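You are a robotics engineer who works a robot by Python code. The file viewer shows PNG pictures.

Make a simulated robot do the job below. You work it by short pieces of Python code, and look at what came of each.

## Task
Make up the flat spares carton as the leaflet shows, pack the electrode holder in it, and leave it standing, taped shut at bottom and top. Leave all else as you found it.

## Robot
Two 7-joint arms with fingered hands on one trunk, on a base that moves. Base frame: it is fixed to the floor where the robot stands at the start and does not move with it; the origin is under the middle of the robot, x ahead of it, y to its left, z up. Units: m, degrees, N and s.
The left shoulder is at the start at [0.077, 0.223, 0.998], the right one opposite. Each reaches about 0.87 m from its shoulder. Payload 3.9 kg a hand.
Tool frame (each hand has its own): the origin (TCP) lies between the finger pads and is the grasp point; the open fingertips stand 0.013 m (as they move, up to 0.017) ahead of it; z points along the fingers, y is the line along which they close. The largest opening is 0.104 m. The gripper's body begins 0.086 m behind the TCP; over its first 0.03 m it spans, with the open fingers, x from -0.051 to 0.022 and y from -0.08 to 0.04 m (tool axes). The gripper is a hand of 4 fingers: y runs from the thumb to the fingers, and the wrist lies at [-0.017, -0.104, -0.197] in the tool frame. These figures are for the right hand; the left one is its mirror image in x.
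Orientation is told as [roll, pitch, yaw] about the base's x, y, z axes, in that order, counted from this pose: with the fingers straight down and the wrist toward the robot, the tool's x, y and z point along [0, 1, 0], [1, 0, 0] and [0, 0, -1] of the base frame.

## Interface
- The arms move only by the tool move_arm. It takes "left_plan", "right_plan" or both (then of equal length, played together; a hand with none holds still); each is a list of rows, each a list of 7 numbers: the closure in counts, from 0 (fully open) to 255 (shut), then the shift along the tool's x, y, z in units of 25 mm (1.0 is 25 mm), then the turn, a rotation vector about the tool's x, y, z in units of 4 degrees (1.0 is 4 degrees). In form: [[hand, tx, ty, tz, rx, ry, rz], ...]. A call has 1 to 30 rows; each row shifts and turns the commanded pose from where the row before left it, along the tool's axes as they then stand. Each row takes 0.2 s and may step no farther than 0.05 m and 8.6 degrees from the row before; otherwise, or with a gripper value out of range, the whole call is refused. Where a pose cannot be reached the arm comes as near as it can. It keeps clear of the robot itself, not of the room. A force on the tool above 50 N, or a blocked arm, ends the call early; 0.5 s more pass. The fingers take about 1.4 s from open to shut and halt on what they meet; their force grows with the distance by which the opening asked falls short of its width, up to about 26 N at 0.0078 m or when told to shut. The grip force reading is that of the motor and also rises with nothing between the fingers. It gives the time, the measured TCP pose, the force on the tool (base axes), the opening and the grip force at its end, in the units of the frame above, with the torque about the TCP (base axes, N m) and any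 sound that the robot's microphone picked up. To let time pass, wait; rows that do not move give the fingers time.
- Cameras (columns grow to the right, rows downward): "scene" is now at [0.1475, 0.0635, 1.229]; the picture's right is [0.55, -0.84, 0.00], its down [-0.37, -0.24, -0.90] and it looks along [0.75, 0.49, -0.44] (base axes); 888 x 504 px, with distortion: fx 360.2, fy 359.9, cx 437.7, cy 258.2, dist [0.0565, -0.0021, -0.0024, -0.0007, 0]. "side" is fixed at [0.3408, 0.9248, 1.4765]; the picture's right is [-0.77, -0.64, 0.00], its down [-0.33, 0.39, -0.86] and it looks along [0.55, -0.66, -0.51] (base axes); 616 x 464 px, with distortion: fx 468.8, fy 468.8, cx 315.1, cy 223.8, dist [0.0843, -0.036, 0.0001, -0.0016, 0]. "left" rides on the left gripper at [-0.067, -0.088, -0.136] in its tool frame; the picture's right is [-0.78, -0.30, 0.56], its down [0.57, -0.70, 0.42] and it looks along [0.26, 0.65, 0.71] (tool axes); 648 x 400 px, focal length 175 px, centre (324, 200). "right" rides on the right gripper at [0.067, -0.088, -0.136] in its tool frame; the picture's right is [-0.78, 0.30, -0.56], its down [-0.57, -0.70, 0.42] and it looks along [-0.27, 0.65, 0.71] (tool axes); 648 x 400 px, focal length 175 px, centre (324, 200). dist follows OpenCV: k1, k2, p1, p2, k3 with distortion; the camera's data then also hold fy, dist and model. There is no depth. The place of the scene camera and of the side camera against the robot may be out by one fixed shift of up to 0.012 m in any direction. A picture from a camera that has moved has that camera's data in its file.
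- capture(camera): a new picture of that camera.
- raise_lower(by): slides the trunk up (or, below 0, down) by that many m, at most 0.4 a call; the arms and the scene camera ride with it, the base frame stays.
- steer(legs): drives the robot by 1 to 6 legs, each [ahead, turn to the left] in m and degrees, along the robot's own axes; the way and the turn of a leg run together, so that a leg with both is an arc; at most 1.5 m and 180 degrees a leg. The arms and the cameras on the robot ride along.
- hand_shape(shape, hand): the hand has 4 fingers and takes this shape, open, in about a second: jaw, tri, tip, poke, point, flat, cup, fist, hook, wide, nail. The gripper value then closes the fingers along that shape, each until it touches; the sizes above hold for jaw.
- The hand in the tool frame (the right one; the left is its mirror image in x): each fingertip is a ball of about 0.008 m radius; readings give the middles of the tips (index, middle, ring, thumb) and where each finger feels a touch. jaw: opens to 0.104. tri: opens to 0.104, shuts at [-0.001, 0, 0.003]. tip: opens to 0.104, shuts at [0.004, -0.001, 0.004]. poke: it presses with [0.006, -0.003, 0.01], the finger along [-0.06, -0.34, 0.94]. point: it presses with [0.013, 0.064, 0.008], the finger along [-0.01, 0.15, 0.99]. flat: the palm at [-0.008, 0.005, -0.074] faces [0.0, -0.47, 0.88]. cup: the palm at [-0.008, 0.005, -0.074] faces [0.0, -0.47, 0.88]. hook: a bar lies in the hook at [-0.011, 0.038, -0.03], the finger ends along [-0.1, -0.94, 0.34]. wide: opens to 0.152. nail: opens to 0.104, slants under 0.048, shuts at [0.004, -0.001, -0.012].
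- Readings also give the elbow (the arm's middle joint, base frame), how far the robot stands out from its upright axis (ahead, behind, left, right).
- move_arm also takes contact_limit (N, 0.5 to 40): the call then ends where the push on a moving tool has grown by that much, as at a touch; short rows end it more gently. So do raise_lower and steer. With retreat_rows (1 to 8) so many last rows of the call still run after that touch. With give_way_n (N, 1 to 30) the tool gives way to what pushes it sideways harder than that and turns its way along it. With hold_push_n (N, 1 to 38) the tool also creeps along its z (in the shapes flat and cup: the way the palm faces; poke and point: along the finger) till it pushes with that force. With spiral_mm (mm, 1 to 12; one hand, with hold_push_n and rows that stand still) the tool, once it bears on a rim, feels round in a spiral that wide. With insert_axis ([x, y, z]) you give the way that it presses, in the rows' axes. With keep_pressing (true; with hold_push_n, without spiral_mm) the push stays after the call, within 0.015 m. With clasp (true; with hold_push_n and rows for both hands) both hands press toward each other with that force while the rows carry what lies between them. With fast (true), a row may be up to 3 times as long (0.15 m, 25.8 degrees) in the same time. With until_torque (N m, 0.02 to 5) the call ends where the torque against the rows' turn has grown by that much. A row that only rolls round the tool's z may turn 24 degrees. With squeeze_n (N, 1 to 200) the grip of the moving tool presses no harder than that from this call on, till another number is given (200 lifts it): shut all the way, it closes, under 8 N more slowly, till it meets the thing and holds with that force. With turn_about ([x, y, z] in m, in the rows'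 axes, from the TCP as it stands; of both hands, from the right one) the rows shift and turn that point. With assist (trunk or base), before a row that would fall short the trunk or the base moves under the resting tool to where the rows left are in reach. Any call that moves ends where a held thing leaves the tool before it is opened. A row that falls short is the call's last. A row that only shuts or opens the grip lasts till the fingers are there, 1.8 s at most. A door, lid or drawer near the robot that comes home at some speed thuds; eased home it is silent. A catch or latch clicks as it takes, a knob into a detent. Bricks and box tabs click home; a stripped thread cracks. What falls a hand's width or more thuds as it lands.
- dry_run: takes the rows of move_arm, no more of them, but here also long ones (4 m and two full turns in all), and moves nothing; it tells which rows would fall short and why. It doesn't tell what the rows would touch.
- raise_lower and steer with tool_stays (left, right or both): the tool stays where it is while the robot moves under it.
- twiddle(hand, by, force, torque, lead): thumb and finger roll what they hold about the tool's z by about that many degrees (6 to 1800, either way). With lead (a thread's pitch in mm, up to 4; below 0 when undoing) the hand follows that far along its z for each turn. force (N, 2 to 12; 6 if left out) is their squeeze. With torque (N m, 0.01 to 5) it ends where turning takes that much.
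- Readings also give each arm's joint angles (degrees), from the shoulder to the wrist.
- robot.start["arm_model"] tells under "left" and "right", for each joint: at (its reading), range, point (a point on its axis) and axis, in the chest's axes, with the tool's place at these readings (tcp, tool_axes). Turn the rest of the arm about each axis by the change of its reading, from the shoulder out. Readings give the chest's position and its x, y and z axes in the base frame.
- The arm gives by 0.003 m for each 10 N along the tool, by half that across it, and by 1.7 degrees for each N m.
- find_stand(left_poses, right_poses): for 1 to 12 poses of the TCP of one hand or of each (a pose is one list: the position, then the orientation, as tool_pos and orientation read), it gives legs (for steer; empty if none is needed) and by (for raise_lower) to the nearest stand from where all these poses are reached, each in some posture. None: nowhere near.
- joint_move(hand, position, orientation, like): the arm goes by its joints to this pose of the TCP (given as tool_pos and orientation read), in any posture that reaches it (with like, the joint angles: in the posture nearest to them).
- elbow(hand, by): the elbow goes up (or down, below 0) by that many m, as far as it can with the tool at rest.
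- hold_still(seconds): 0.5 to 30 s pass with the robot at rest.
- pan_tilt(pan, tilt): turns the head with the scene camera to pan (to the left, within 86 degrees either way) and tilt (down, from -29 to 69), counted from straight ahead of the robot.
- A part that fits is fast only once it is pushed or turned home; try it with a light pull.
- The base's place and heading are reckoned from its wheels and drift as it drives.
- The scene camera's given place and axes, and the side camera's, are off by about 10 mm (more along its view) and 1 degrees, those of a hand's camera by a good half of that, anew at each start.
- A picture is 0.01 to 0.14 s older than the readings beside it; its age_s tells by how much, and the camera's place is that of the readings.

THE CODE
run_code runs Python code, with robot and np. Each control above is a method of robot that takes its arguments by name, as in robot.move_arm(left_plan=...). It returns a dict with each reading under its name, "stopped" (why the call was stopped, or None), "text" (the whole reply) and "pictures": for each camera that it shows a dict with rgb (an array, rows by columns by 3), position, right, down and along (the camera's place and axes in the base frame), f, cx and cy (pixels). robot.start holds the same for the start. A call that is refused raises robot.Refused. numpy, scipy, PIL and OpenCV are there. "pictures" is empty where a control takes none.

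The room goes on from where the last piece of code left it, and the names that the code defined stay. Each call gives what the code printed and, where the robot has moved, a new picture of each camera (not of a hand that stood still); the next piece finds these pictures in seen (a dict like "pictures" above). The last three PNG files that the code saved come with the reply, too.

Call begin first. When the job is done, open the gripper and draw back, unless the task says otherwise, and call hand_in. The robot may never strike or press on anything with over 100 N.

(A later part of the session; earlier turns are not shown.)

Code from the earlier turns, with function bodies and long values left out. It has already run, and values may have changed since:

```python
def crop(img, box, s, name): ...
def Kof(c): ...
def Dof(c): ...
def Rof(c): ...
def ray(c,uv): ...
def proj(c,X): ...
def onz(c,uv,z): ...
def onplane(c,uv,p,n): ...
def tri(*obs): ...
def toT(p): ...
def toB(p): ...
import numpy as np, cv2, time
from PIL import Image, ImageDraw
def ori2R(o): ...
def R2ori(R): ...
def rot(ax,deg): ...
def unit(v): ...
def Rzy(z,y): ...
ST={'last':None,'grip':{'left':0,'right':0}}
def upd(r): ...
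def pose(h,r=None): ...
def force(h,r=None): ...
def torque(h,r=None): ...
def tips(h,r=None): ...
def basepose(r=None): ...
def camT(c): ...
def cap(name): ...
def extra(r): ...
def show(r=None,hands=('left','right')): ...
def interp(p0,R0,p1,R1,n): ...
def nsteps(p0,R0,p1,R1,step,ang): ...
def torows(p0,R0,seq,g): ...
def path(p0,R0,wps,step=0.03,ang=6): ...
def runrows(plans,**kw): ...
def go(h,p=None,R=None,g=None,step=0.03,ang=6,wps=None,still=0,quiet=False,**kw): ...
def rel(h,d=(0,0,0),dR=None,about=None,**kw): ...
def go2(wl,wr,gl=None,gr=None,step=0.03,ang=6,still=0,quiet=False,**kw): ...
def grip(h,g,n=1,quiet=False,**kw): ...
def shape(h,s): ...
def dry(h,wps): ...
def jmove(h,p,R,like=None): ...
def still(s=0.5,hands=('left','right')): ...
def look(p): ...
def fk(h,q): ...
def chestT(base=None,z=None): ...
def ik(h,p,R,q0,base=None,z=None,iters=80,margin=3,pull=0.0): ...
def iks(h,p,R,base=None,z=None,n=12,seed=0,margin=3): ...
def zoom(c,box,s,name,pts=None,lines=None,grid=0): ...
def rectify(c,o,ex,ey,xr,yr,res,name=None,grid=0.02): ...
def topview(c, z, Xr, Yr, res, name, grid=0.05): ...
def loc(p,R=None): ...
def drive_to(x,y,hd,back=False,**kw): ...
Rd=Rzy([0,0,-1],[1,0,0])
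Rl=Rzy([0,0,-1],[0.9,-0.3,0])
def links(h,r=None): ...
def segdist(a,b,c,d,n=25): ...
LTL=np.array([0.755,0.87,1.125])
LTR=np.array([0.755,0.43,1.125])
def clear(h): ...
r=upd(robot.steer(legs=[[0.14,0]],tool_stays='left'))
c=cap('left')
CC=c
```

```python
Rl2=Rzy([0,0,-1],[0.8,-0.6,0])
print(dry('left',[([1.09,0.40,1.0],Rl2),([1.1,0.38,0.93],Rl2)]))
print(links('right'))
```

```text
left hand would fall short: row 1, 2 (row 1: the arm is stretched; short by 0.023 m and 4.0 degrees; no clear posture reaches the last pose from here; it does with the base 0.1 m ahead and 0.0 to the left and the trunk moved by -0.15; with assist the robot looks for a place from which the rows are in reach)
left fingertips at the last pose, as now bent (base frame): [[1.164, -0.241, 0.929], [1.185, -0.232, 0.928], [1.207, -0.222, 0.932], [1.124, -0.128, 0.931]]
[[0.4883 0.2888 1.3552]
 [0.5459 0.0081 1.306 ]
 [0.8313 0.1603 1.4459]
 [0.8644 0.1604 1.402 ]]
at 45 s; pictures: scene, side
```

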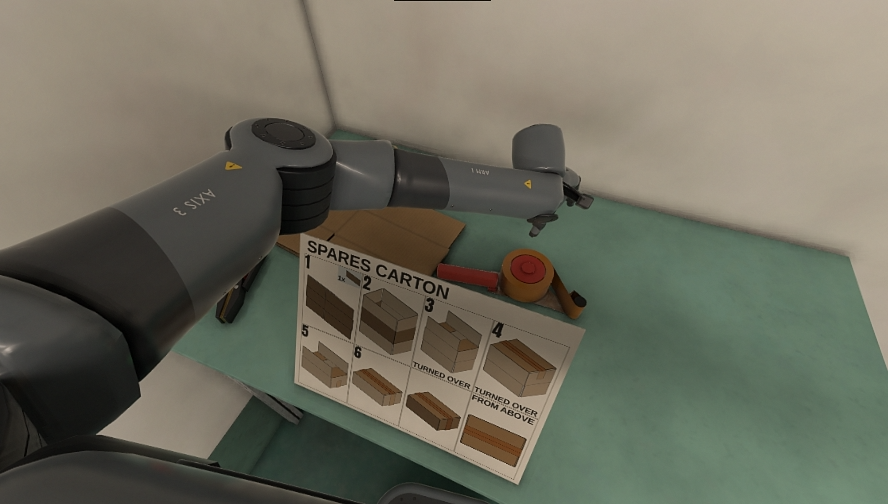

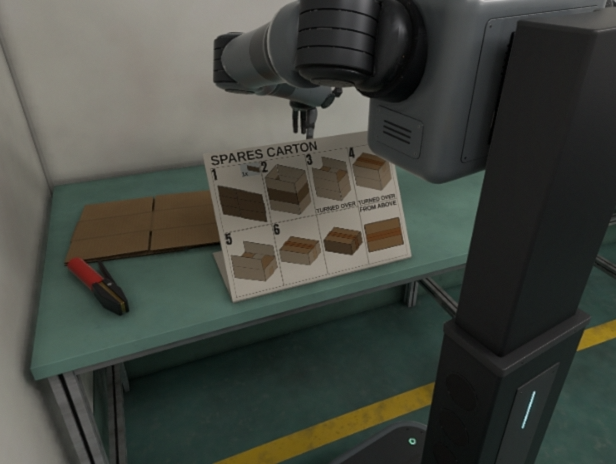

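```python
go('left',[0.98,0.78,1.15],Rl); clear('left')
go('right',[0.9,0.22,0.905],Rd); clear('right')
r=go('right',[0.9,0.22,0.855],Rd,step=0.003,contact_limit=3)
print(tips('right')); print(r['text'])
```

```text
L p[0.98   0.7787 1.1507] z[ 0. -0. -1.] y[ 0.95 -0.32  0.01] F[ 0.  -0.7  0.4] T[-0.03 -0.01  0.02] gap 0.1037 gf 0.0 q[ 77  72 -80 108  75 -44  31]
  t 47.7 stopped: None ["left joints allow a turn about the tool's z of: [110.0, -170.0]"]
clear leaflet: upper 0.347 fore 0.242 cam 0.201 elbow [0.5713 0.9793 1.4   ] wrist [0.8861 0.8289 1.3487]
R p[0.9031 0.2202 0.9037] z[ 0.  0. -1.] y[ 1. -0.  0.] F[0.1 0.7 0. ] T[-0.    0.02 -0.03] gap 0.1037 gf 0.2 q[-16  53 -20 114  13 -49  51]
  t 50.6 stopped: None ["right joints allow a turn about the tool's z of: [200.0, -40.0]"]
clear leaflet: upper 0.379 fore 0.231 cam 0.177 elbow [0.4877 0.0599 1.1734] wrist [0.7968 0.2038 1.1003]
R p[0.8983 0.2202 0.8627] z[ 0.  0. -1.] y[1. 0. 0.] F[ 0.  -0.2  1.1] T[ 0.01 -0.05 -0.03] gap 0.1039 gf 0.0 q[-16  48 -22 108   8 -45  51]
  t 54.4 stopped: stopped in row 17 (right hand): the force on the tool changed by as much as was asked; the commanded pose now lies on the row's line, as far along as the tool got ['right_touch: [-, [-0.0112, 0.0626, 0.0118], -, -]', "right joints allow a turn about the tool's z of: [190.0, -40.0]", "stopped in row 17 (right hand): the force on the tool changed by as much as was asked; the commanded pose now lies on the row's line, as far along as the tool got"]
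[[0.9574 0.232  0.8601]
 [0.9582 0.2098 0.8595]
 [0.9583 0.1849 0.8631]
 [0.8381 0.2201 0.8619]]
time_s: 54.4
left_tool_pos: [1.2326, 0.2273, 1.1498]
left_orientation: [0.1, -0.2, -46.5]
left_wrist_force: [-0.6, -0.1, 1.1]
left_torque: [-0.03, -0.02, 0.01]
left_finger_gap: 0.1037
left_gripper_force: 0.0
left_shape: jaw
left_fingertips: [[-0.0124, 0.0587, 0.0029], [0.0113, 0.0608, 0.004], [0.0346, 0.0599, -0.0004], [-0.0005, -0.0602, 0.0012]]
left_joint angles: [77.7, 72.5, -81.1, 107.6, 75.2, -43.8, 30.9]
left_elbow: [0.963, 0.5941, 1.4014]
right_tool_pos: [0.8965, -0.2273, 0.8627]
right_orientation: [0.1, -0.1, -28.0]
right_wrist_force: [-0.1, -0.2, 1.1]
right_torque: [-0.01, -0.05, -0.03]
right_finger_gap: 0.1039
right_gripper_force: 0.0
right_shape: jaw
right_fingertips: [[0.0118, 0.0591, 0.0027], [-0.0104, 0.0599, 0.0033], [-0.0353, 0.06, -0.0004], [-0.0001, -0.0602, 0.0007]]
right_touch: [-, [-0.0112, 0.0626, 0.0118], -, -]
right_joint angles: [-15.8, 48.3, -22.3, 107.5, 7.6, -44.6, 51.3]
right_elbow: [0.4573, -0.1605, 1.1571]
right joints allow a turn about the tool's z of: [190.0, -40.0]
trunk travel left (down, up): [-0.806, 0.134]
robot x, y, heading: [0.5701, 0.2585, -17.4]
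stands out: [0.724, 0.237, 0.515, 0.51]
chest position: [0.57, 0.2547, 1.3524]
chest axes: [[0.9549, -0.2969, -0.0003], [0.2969, 0.9549, 0.0], [0.0003, -0.0001, 1.0]]
head pan, tilt: [11.7, 52.5]
stopped in row 17 (right hand): the force on the tool changed by as much as was asked; the commanded pose now lies on the row's line, as far along as the tool got
at 54 s; pictures: scene, right, left, side
```

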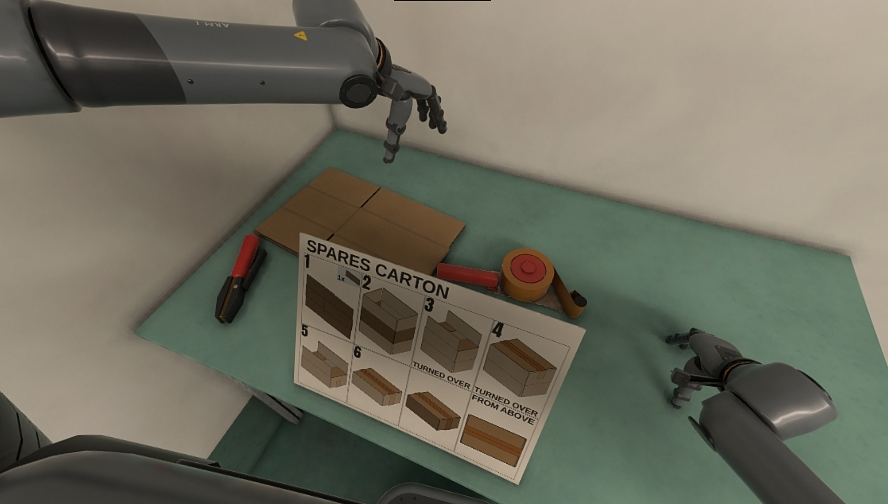

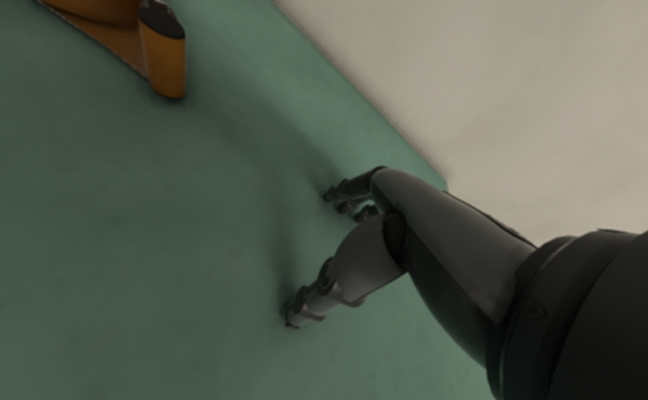

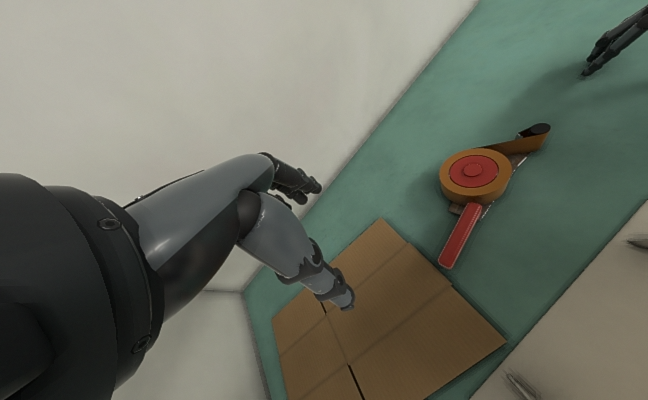

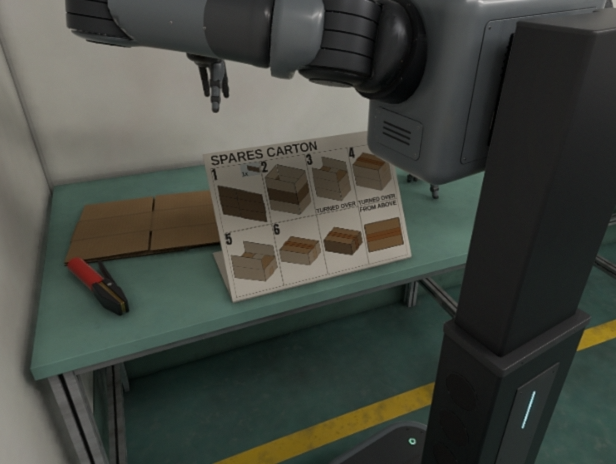

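```python
ZT=0.851
RV1=camT(seen['right']); CD=camT(seen['left']); SV1=camT(seen['scene'])
go('right',[0.93,0.33,1.0],Rd); clear('right')
RV2=cap('right')
zoom(CC,(340,220,560,400),6,'a.png',grid=10)
zoom(CD,(420,100,570,280),6,'b.png',grid=10)
zoom(RV2,(0,0,330,260),4,'c.png',grid=20)
```

```text
R p[0.9299 0.333  1.0004] z[-0.  0. -1.] y[1. 0. 0.] F[ 0.6  0.4 -0.6] T[-0.02  0.01 -0.02] gap 0.1039 gf 0.0 q[  0  46 -26 124  12 -74  54]
  t 56.2 stopped: None ["right joints allow a turn about the tool's z of: [80.0, -240.0]"]
clear leaflet: upper 0.353 fore 0.150 cam 0.093 elbow [0.5565 0.0972 1.1441] wrist [0.8228 0.3164 1.1953]
at 56 s; pictures: scene, right, side, a.png, b.png, c.png
```

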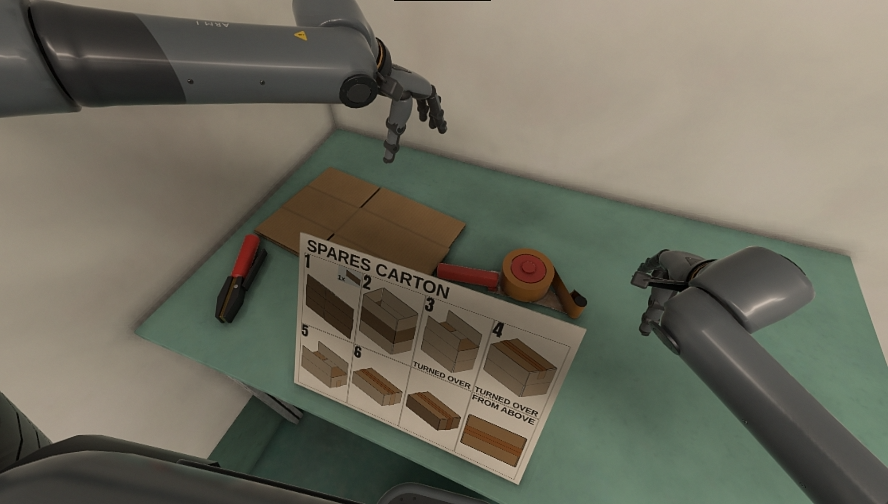

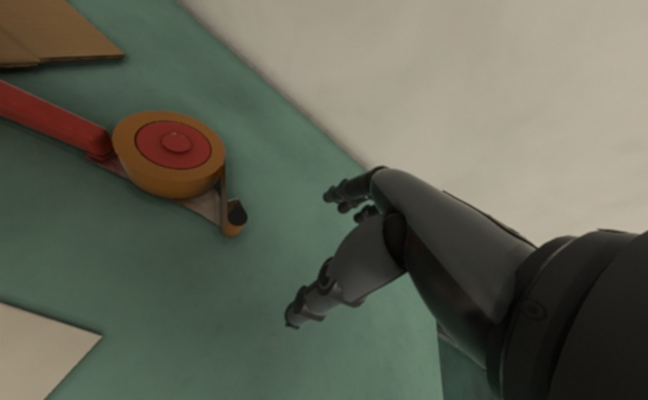

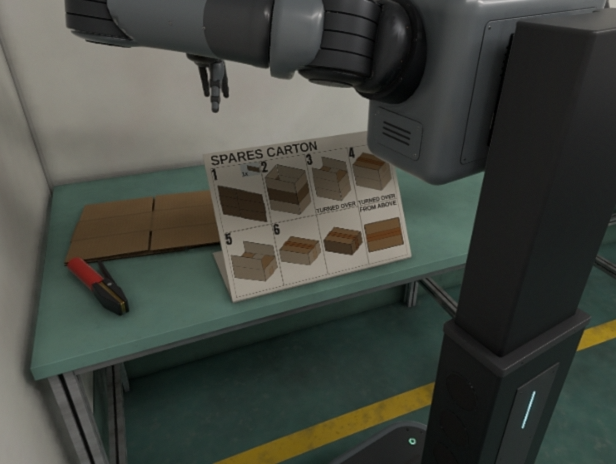

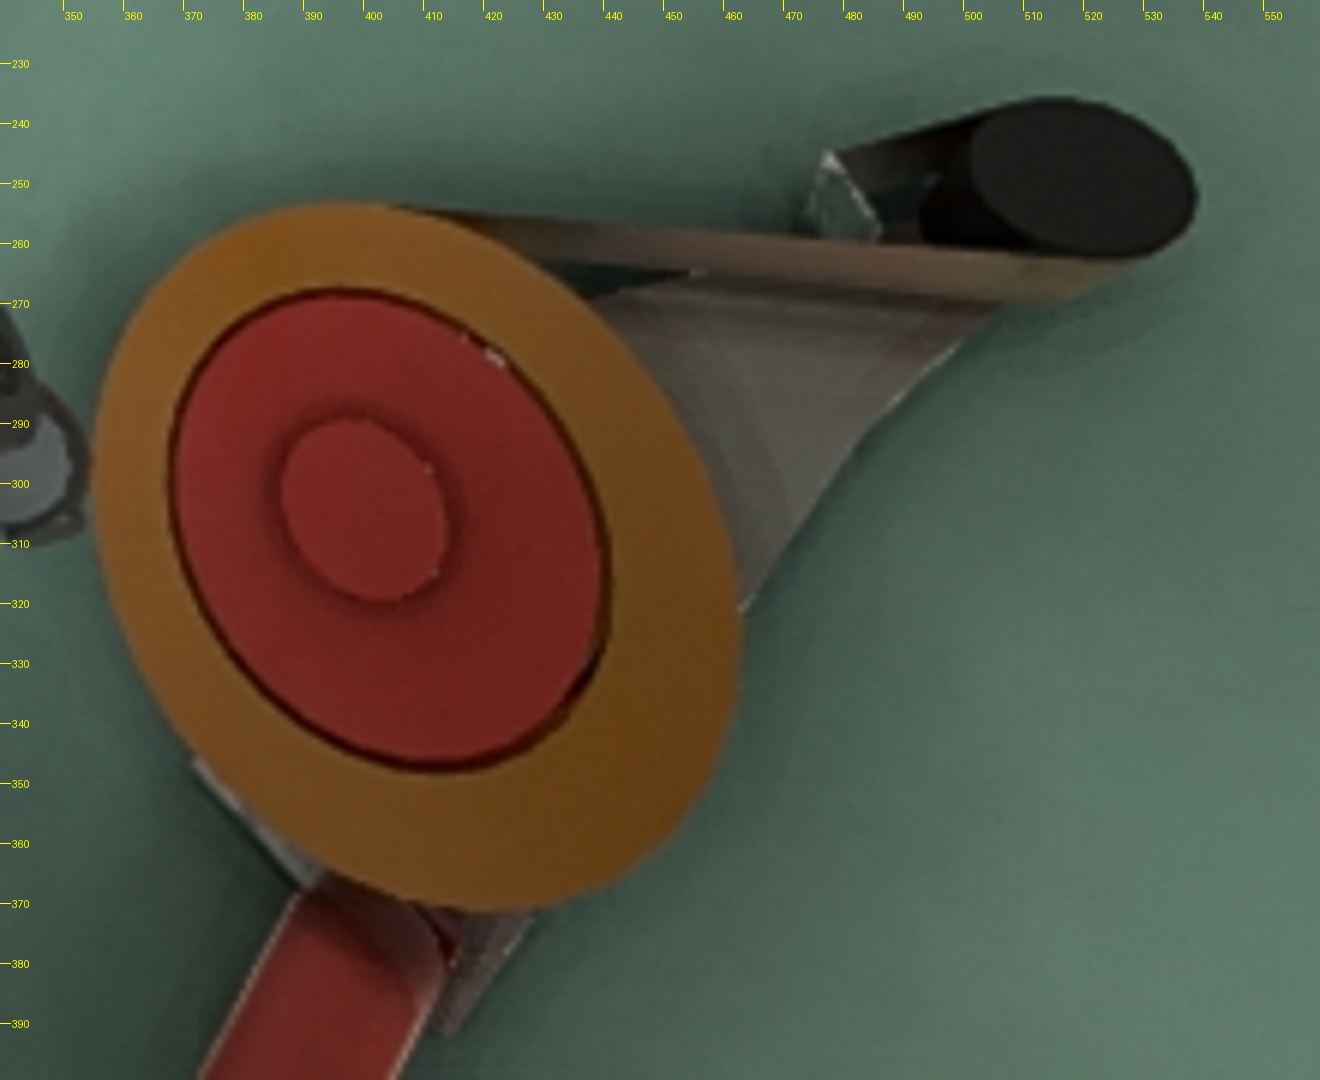

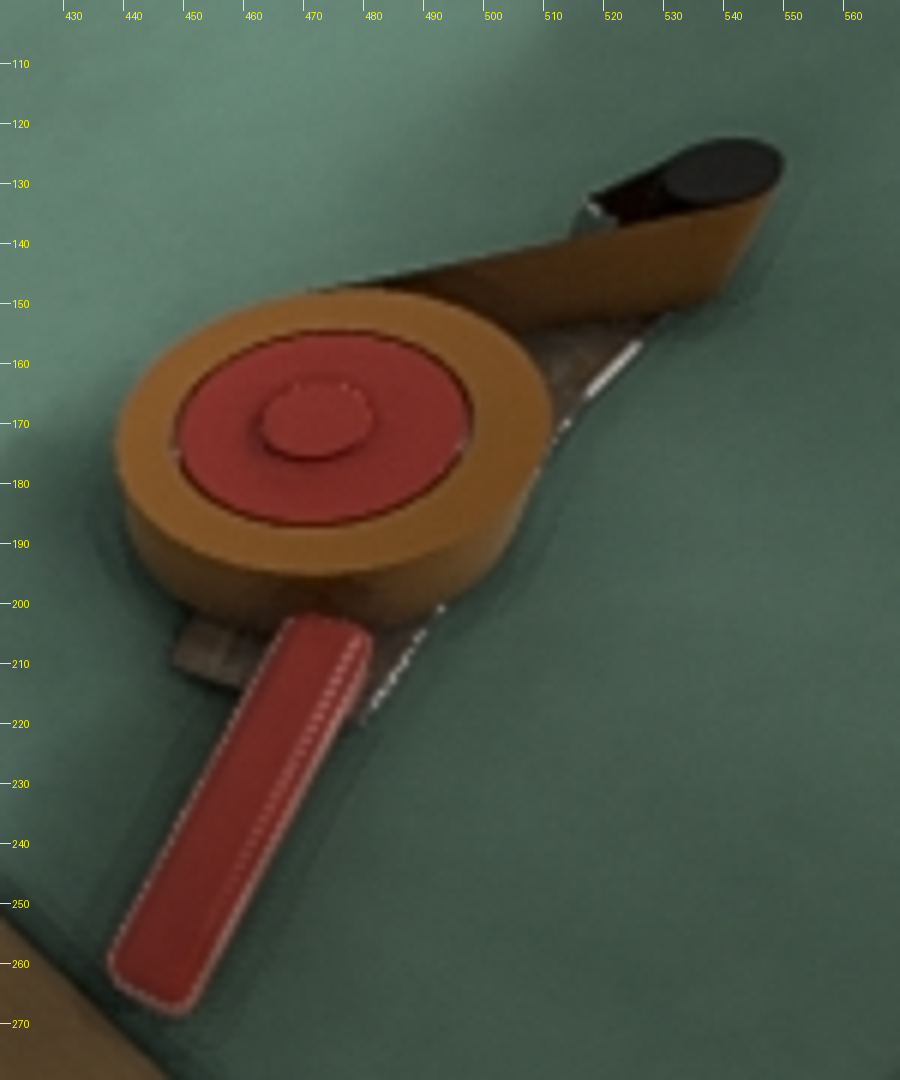

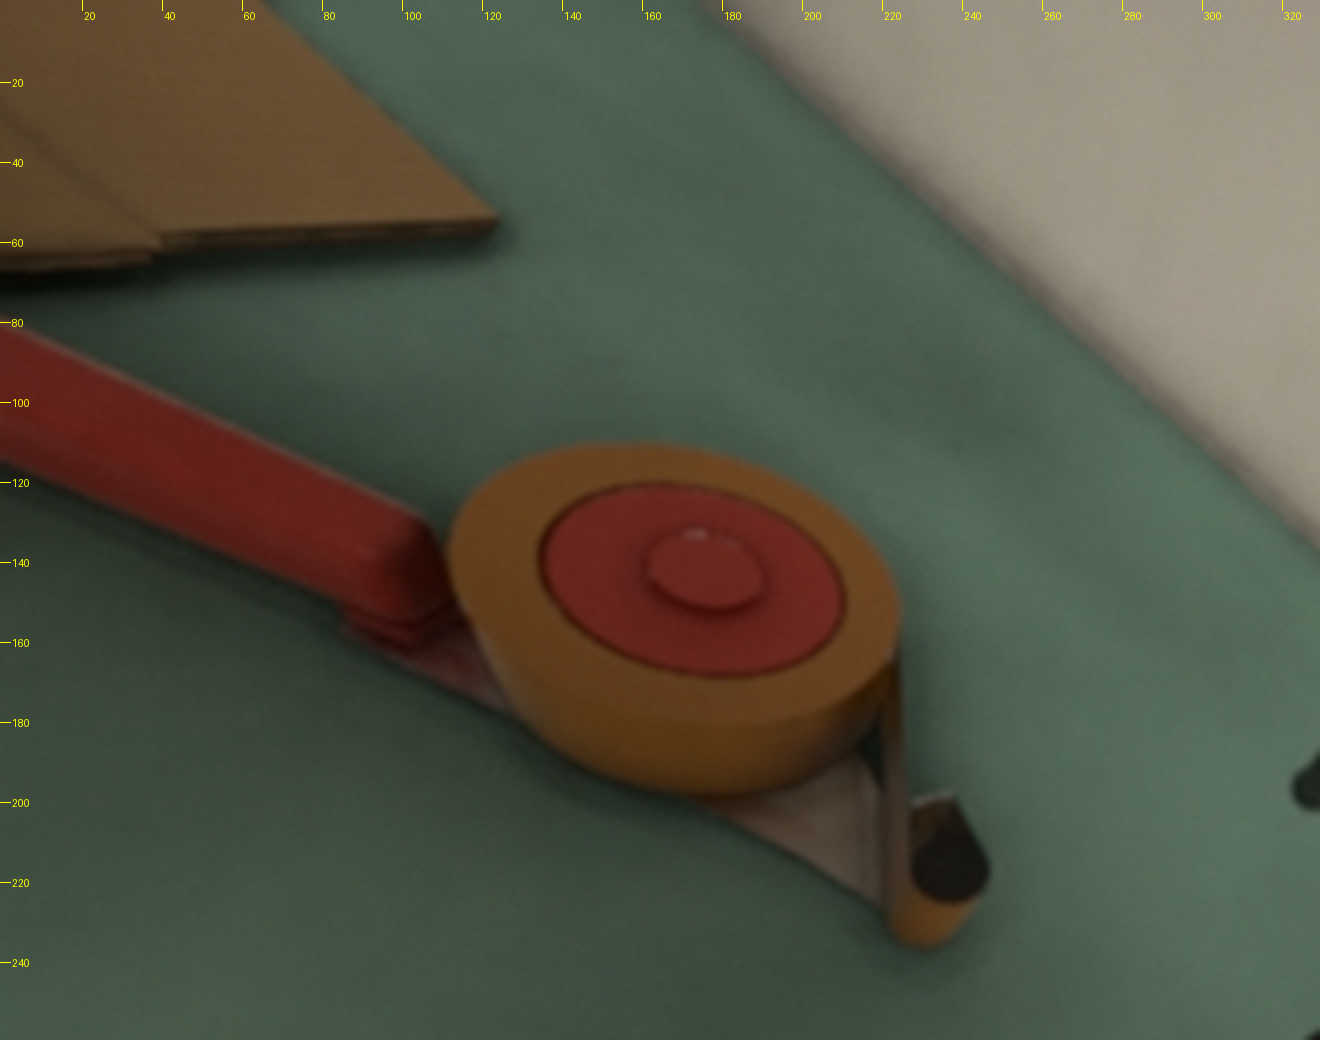

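```python
print('hub',tri((CC,(399.8,304.3)),(CD,(472.3,169.3))), tri((CC,(399.8,304.3)),(CD,(472.3,169.3)),(RV2,(175.5,141.5))))
print('roller',tri((CC,(519.5,248.7)),(CD,(540,127.8))), tri((CC,(519.5,248.7)),(CD,(540,127.8)),(RV2,(237,216.5))))
print('blade',tri((CC,(477.5,245)),(CD,(518,133))), tri((CC,(477.5,245)),(CD,(518,133)),(RV2,(237,198))))
print('carton FR',tri((CC,(289.5,325)),(CD,(382,218.5))), tri((CC,(289.5,325)),(CD,(382,218.5)),(RV2,(123,54))))
topview(CD,0.905,(0.85,1.13),(0.35,0.81),0.0003,'a.png',grid=0.02);
topview(CC,0.905,(0.85,1.13),(0.35,0.81),0.0003,'b.png',grid=0.02);
zoom(camT(seen['side']),(40,170,240,290),7,'c.png',grid=10)
```

```text
hub (array([0.99  , 0.5292, 0.9096]), array([0.0014, 0.0014])) (array([0.9883, 0.5294, 0.9051]), array([0.0009, 0.0046, 0.0054]))
roller (array([0.9526, 0.4159, 0.9084]), array([0.001, 0.001])) (array([0.9499, 0.4127, 0.8994]), array([0.0016, 0.0059, 0.0073]))
blade (array([0.975 , 0.4309, 0.9049]), array([0., 0.])) (array([0.9731, 0.4287, 0.897 ]), array([0.0026, 0.0047, 0.0067]))
carton FR (array([1.0912, 0.7049, 0.8605]), array([0., 0.])) (array([1.0906, 0.7052, 0.8607]), array([0.0007, 0.0005, 0.0012]))
at 56 s; pictures: a.png, b.png, c.png
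```

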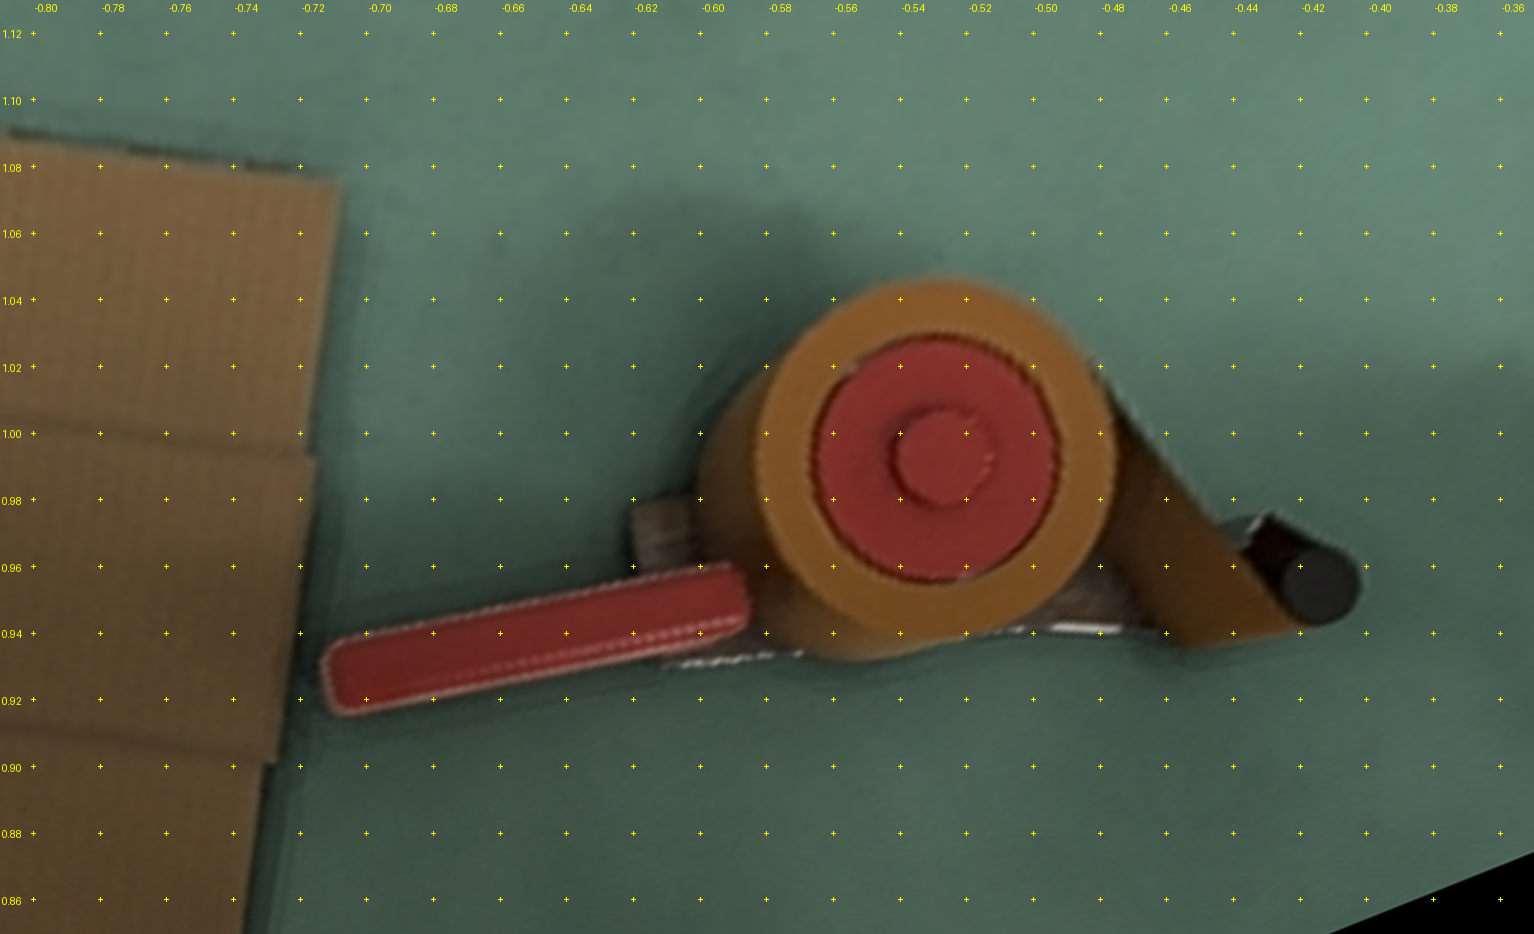

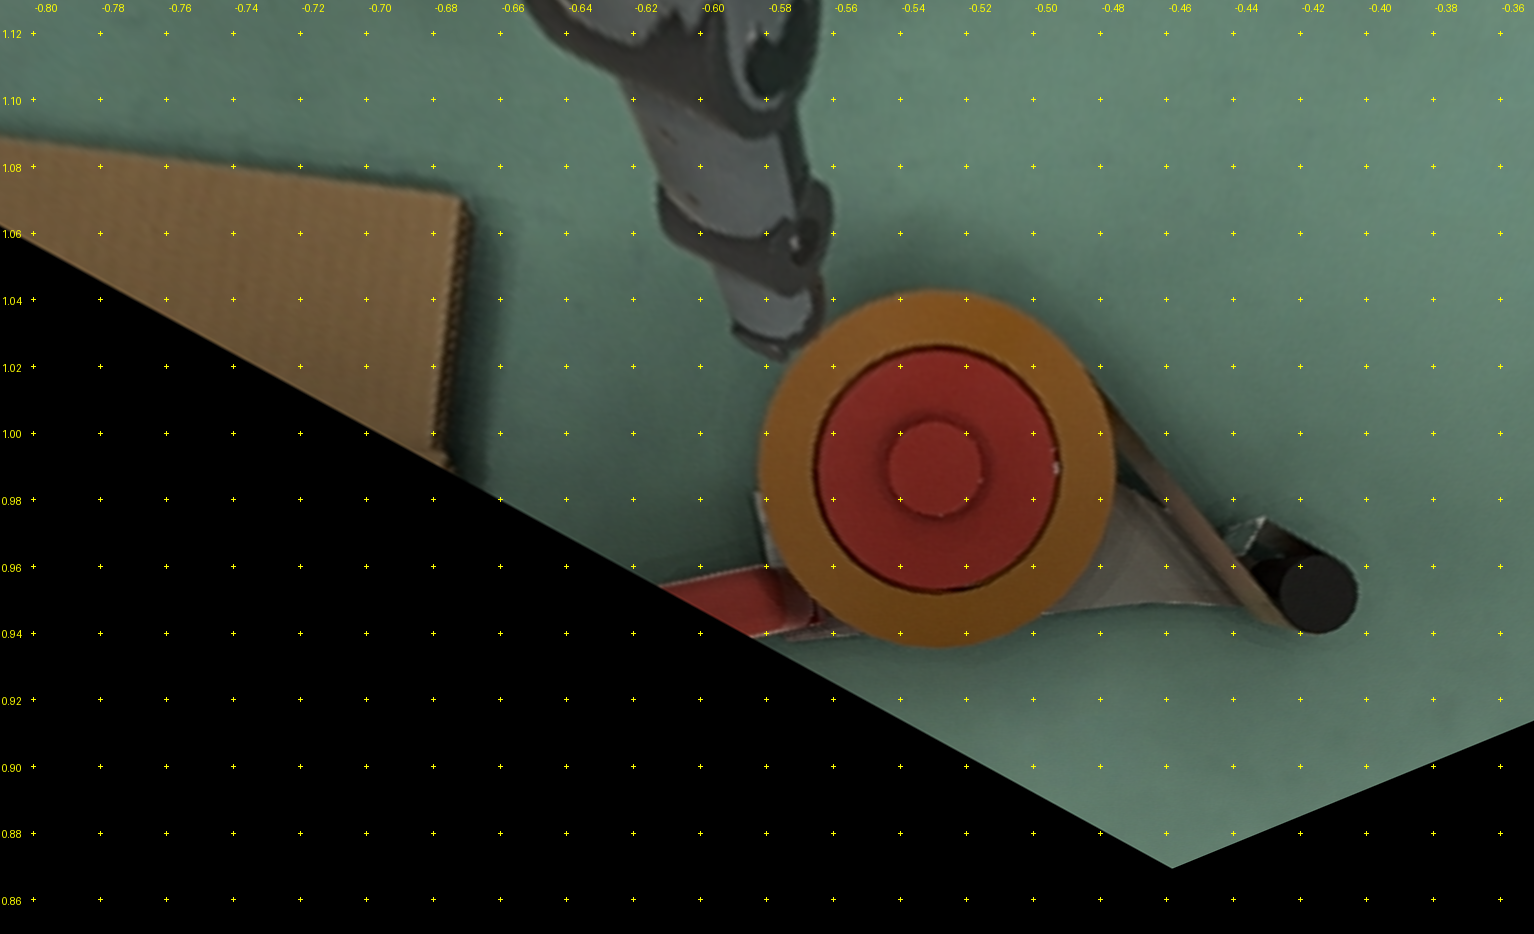

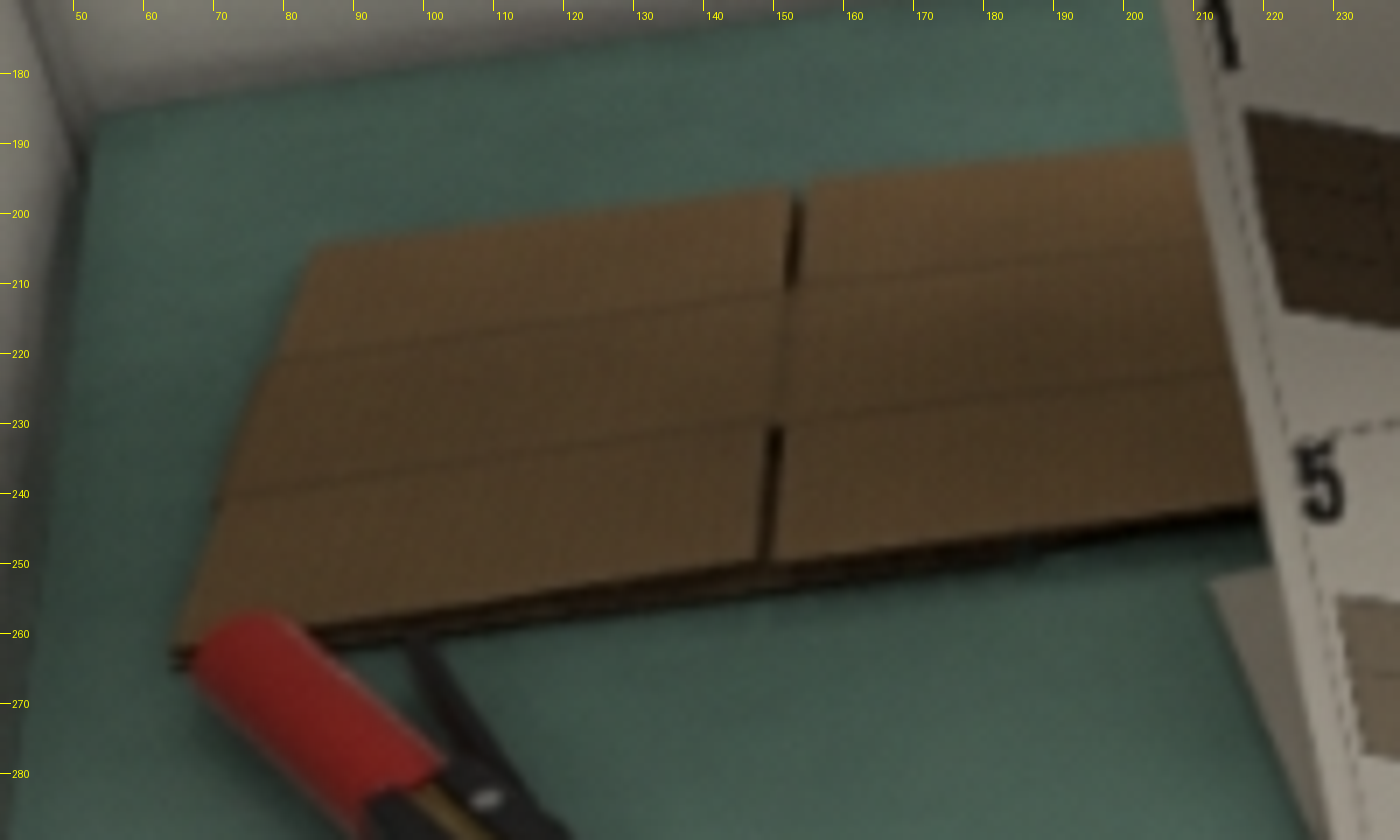

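```python
GUN0=dict(hub=np.array([0.990,0.530]),roller=np.array([0.952,0.415]),hend=np.array([0.928,0.714]))
go('right',[0.93,0.22,1.1],Rd)
look([0.85,0.25,1.3]); c=cap('scene'); print(c['position'])
p=np.array([0.86,0.33,1.30]); x=unit(c['position']-(p+np.array([-0.05,-0.05,0])))
z=np.array([0.6,0.8,0.]); z=unit(z-x*(z@x)); Rv=np.array([x,np.cross(z,x),z]).T
print(Rv); print(dry('right',[([0.9,0.22,1.3],Rd),(p,Rv)]))
for m,q,pts in iks('right',p,Rv)[:5]: print(round(m),q.round(),pts[3])
```

```text
R p[0.9316 0.2183 1.0988] z[-0.  0. -1.] y[1. 0. 0.] F[-0.1 -0.2  0. ] T[-0.    0.01 -0.04] gap 0.1039 gf 0.1 q[-10  57   3 131  36 -77  41]
  t 57.8 stopped: None ["right joints allow a turn about the tool's z of: [110.0, -220.0]"]
[0.5205 0.4357 1.5685]
[[-0.6821  0.5095  0.5246]
 [ 0.3669 -0.3821  0.8482]
 [ 0.6325  0.771   0.0737]]
right hand would fall short: row 2, 3 (row 2: joint 4 at its end (1 is at the shoulder); short by 0.038 m and 31.0 degrees; another posture of the arm reaches the last pose; with assist the robot looks for a place from which the rows are in reach)
right fingertips at the last pose, as now bent (base frame): [[0.928, -0.137, 1.354], [0.938, -0.152, 1.34], [0.945, -0.17, 1.324], [0.899, -0.077, 1.254]]
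19 [ -42.   80.   11.  125. -109.  -53. -133.] [ 0.4678 -0.0004  1.3255]
18 [ -40.   68.   14.  126. -120.  -43. -127.] [0.4392 0.0113 1.2779]
18 [ -39.   67.   14.  126. -122.  -41. -126.] [0.4355 0.0138 1.2713]
7 [-32.  28.   2. 137.   3.  22.  76.] [0.3787 0.1408 1.1266]
5 [-34.  32.   1. 139.  16.  22.  65.] [0.3789 0.1201 1.1412]
at 59 s; pictures: scene, right, side
```

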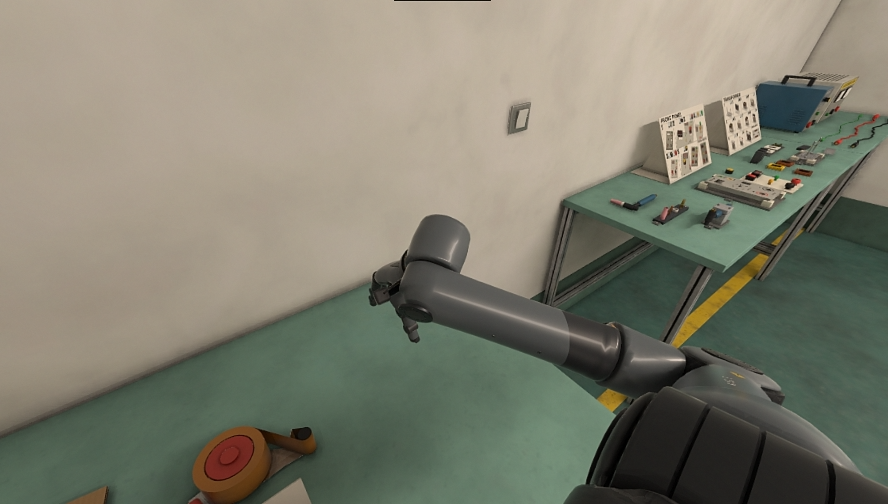

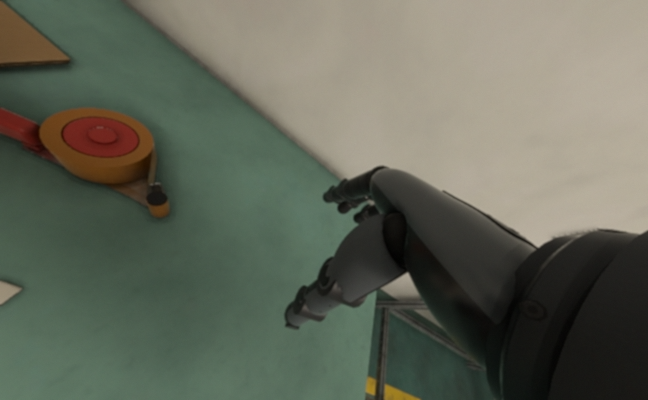

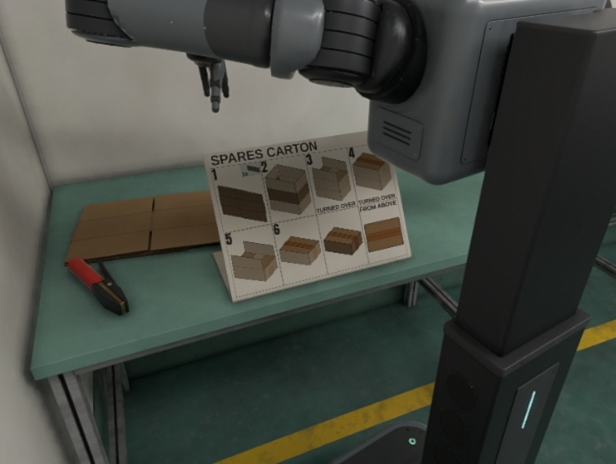

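```python
p=np.array([0.9,0.42,1.30]); x=unit(c['position']-(p+np.array([0,0,0.03])))
z=np.array([-0.5,0.35,-0.8]); z=unit(z-x*(z@x)); Rv=np.array([x,np.cross(z,x),z]).T
print(Rv); t=dry('right',[([0.93,0.25,1.3],Rd),(p,Rv)]); print(t)
for m,q,pts in iks('right',p,Rv)[:3]: print(round(m),q.round(),pts[3])
if 'every row' in t:
    go('right',wps=[([0.93,0.25,1.3],Rd),(p,Rv)]); clear('right'); look(p)
```

```text
[[-0.8462  0.2129 -0.4885]
 [ 0.0351  0.937   0.3475]
 [ 0.5317  0.2769 -0.8004]]
every row is in reach
right fingertips at the last pose, as now bent (base frame): [[1.019, -0.002, 1.32], [1.037, -0.011, 1.307], [1.055, -0.023, 1.298], [0.954, -0.095, 1.283]]
43 [ 90.  85. -99.  91.  -9.  72. 120.] [0.6884 0.0807 1.4446]
19 [ 39.  51.  -1. 101. 120. -96.  -8.] [0.7122 0.1261 1.2411]
19 [ 39.  50.  -0. 101. 119. -96.  -8.] [0.7126 0.1283 1.2388]
R p[0.9001 0.4205 1.3003] z[-0.49  0.34 -0.8 ] y[0.21 0.94 0.27] F[-1.2 -0.7 -0.7] T[-0.01  0.03 -0.01] gap 0.1039 gf 0.1 q[  38   43    5  102  113 -102   -5]
  t 64.4 stopped: None ["right joints allow a turn about the tool's z of: [190.0, -60.0]"]
clear leaflet: upper 0.289 fore 0.290 cam 0.353 elbow [0.7166 0.1534 1.2197] wrist [0.9865 0.2553 1.422 ]
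at 66 s; pictures: scene, right, side
```

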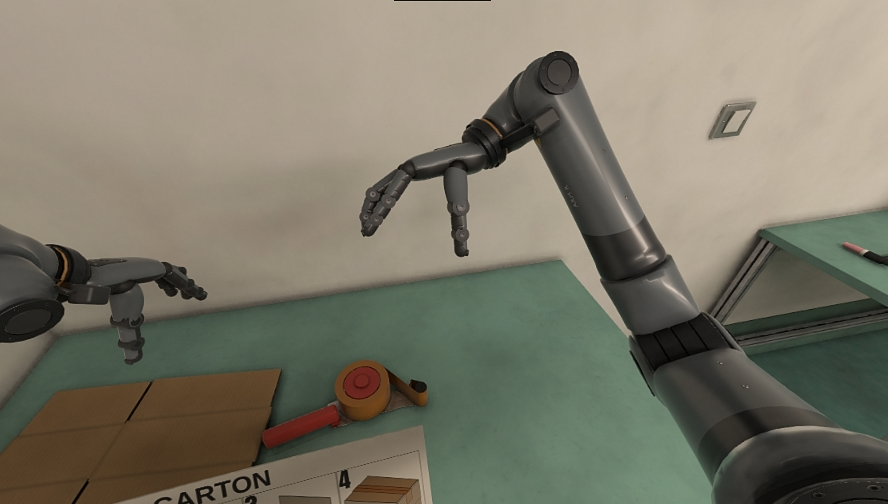

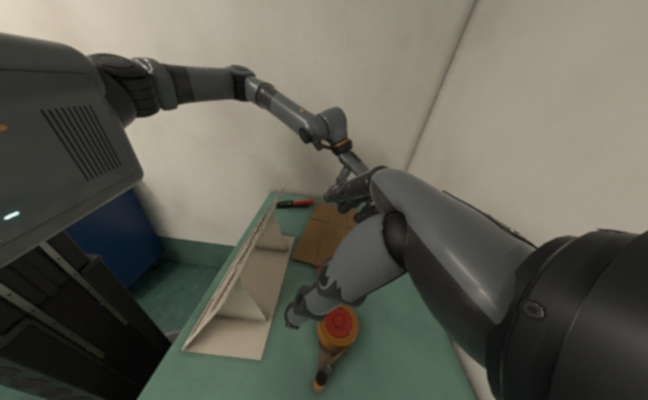

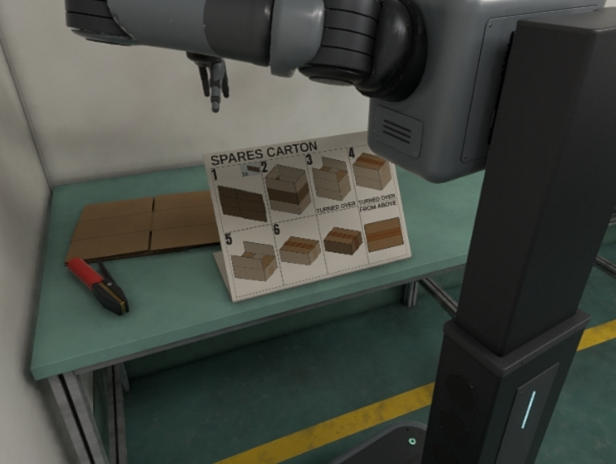

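```python
def handpic(label):
    c=cap('scene'); p,R=pose('right')
    im=rectify(c,p,R[:,1],-R[:,2],(-0.12,0.13),(-0.04,0.15),0.0005,None,grid=0.02)
    d=ImageDraw.Draw(im); d.text((200,360),label,fill=(255,0,0))
    for t in ST['last']['right_fingertips']:
        x=(t[1]+0.12)/0.0005; y=(0.15+t[2])/0.0005; d.ellipse([x-3,y-3,x+3,y+3],outline=(0,255,255))
    print(label,ST['last']['right_fingertips'],ST['last']['right_finger_gap'])
    return im
hp=[]
for s,gs in [('jaw',[0,130,255]),('wide',[0,75]),('hook',[0,255]),('flat',[0,128]),('cup',[0]),('fist',[0]),('poke',[0]),('point',[0]),('nail',[0,200]),('tri',[200]),('flat',[255]),('cup',[255])]:
    shape('right',s)
    for g in gs:
        if g: grip('right',g,quiet=True)
        hp.append(handpic(f'{s} {g}'))
shape('right','jaw')
def sheet(ims,cols,name):
    w,h=ims[0].size; rows=(len(ims)+cols-1)//cols; S=Image.new('RGB',(w*cols,h*rows))
    for i,im in enumerate(ims): S.paste(im,((i%cols)*w,(i//cols)*h))
    S.save(name)
sheet(hp[:9],3,'a.png'); sheet(hp[9:],3,'b.png')
```

```text
jaw 0 [[0.0118, 0.0591, 0.0027], [-0.0104, 0.0599, 0.0033], [-0.0353, 0.06, -0.0004], [-0.0001, -0.0602, 0.0007]] 0.1039
jaw 130 [[0.0096, 0.0333, 0.0037], [-0.0114, 0.0325, 0.0041], [-0.0323, 0.0344, -0.0001], [0.0003, -0.0341, 0.0025]] 0.0508
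jaw 255 [[0.0069, 0.0042, 0.004], [-0.0112, 0.0033, 0.003], [-0.03, 0.0053, 0.0009], [-0.0005, -0.0025, 0.0015]] 0.0
wide 0 [[0.0149, 0.0785, -0.0124], [-0.0109, 0.0825, -0.0114], [-0.0369, 0.0783, -0.0129], [0.0002, -0.0806, -0.0108]] 0.1432
wide 75 [[0.0125, 0.0608, 0.0015], [-0.0114, 0.0605, 0.0024], [-0.0351, 0.0616, 0.0004], [0.001, -0.0617, 0.0001]] 0.1081
hook 0 [[0.0113, 0.0342, -0.0166], [-0.0102, 0.0395, -0.0075], [-0.0332, 0.035, -0.0136], [0.05, 0.0479, -0.0424]] 0.0402
hook 255 [[0.0086, 0.0028, -0.0523], [-0.0104, 0.0028, -0.0506], [-0.0317, -0.0002, -0.0541], [0.0457, 0.0505, -0.0423]] 0.0015
flat 0 [[0.0161, 0.0932, -0.0215], [-0.0102, 0.1018, -0.0154], [-0.0386, 0.0882, -0.0145], [0.042, 0.0553, -0.0464]] 0.0958
flat 128 [[0.0181, 0.0961, -0.0244], [-0.0113, 0.1051, -0.0194], [-0.0391, 0.0971, -0.0242], [0.0405, 0.0564, -0.0471]] 0.0
cup 0 [[0.0174, 0.0994, -0.0287], [-0.0103, 0.1078, -0.0222], [-0.039, 0.0985, -0.0245], [0.054, 0.042, -0.0371]] 0.0599
fist 0 [[0.0077, -0.0052, -0.0525], [-0.0106, -0.007, -0.0538], [-0.0302, -0.0104, -0.0552], [0.0241, 0.0209, -0.0196]] 0.0
poke 0 [[0.007, -0.002, 0.0017], [-0.0108, -0.0035, -0.04], [-0.0302, -0.0074, -0.048], [0.017, 0.0024, -0.0341]] 0.0
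point 0 [[0.0128, 0.0641, -0.0007], [-0.0113, -0.0083, -0.0515], [-0.03, -0.011, -0.0568], [0.0206, 0.0333, -0.0274]] 0.0
nail 0 [[0.0121, 0.0556, 0.003], [-0.0107, -0.0038, -0.047], [-0.0298, -0.007, -0.0544], [0.0021, -0.0557, 0.0037]] 0.0958
nail 200 [[0.0094, 0.0172, -0.0122], [-0.0108, -0.0029, -0.0461], [-0.0298, -0.007, -0.0544], [0.0017, -0.0195, -0.0125]] 0.0237
tri 200 [[0.0088, 0.0194, 0.0041], [-0.0109, 0.0186, 0.0042], [-0.0298, -0.007, -0.0544], [-0.0004, -0.0205, 0.0032]] 0.0239
flat 255 [[0.0168, 0.0958, -0.0234], [-0.0116, 0.1062, -0.0196], [-0.0394, 0.0971, -0.0239], [0.039, 0.0571, -0.0465]] 0.0
cup 255 [[0.0104, 0.0306, 0.0008], [-0.0106, 0.0365, 0.0079], [-0.0331, 0.0437, 0.0031], [0.0544, 0.0392, -0.0354]] 0.0
at 104 s; pictures: scene, right, side, a.png, b.png
```

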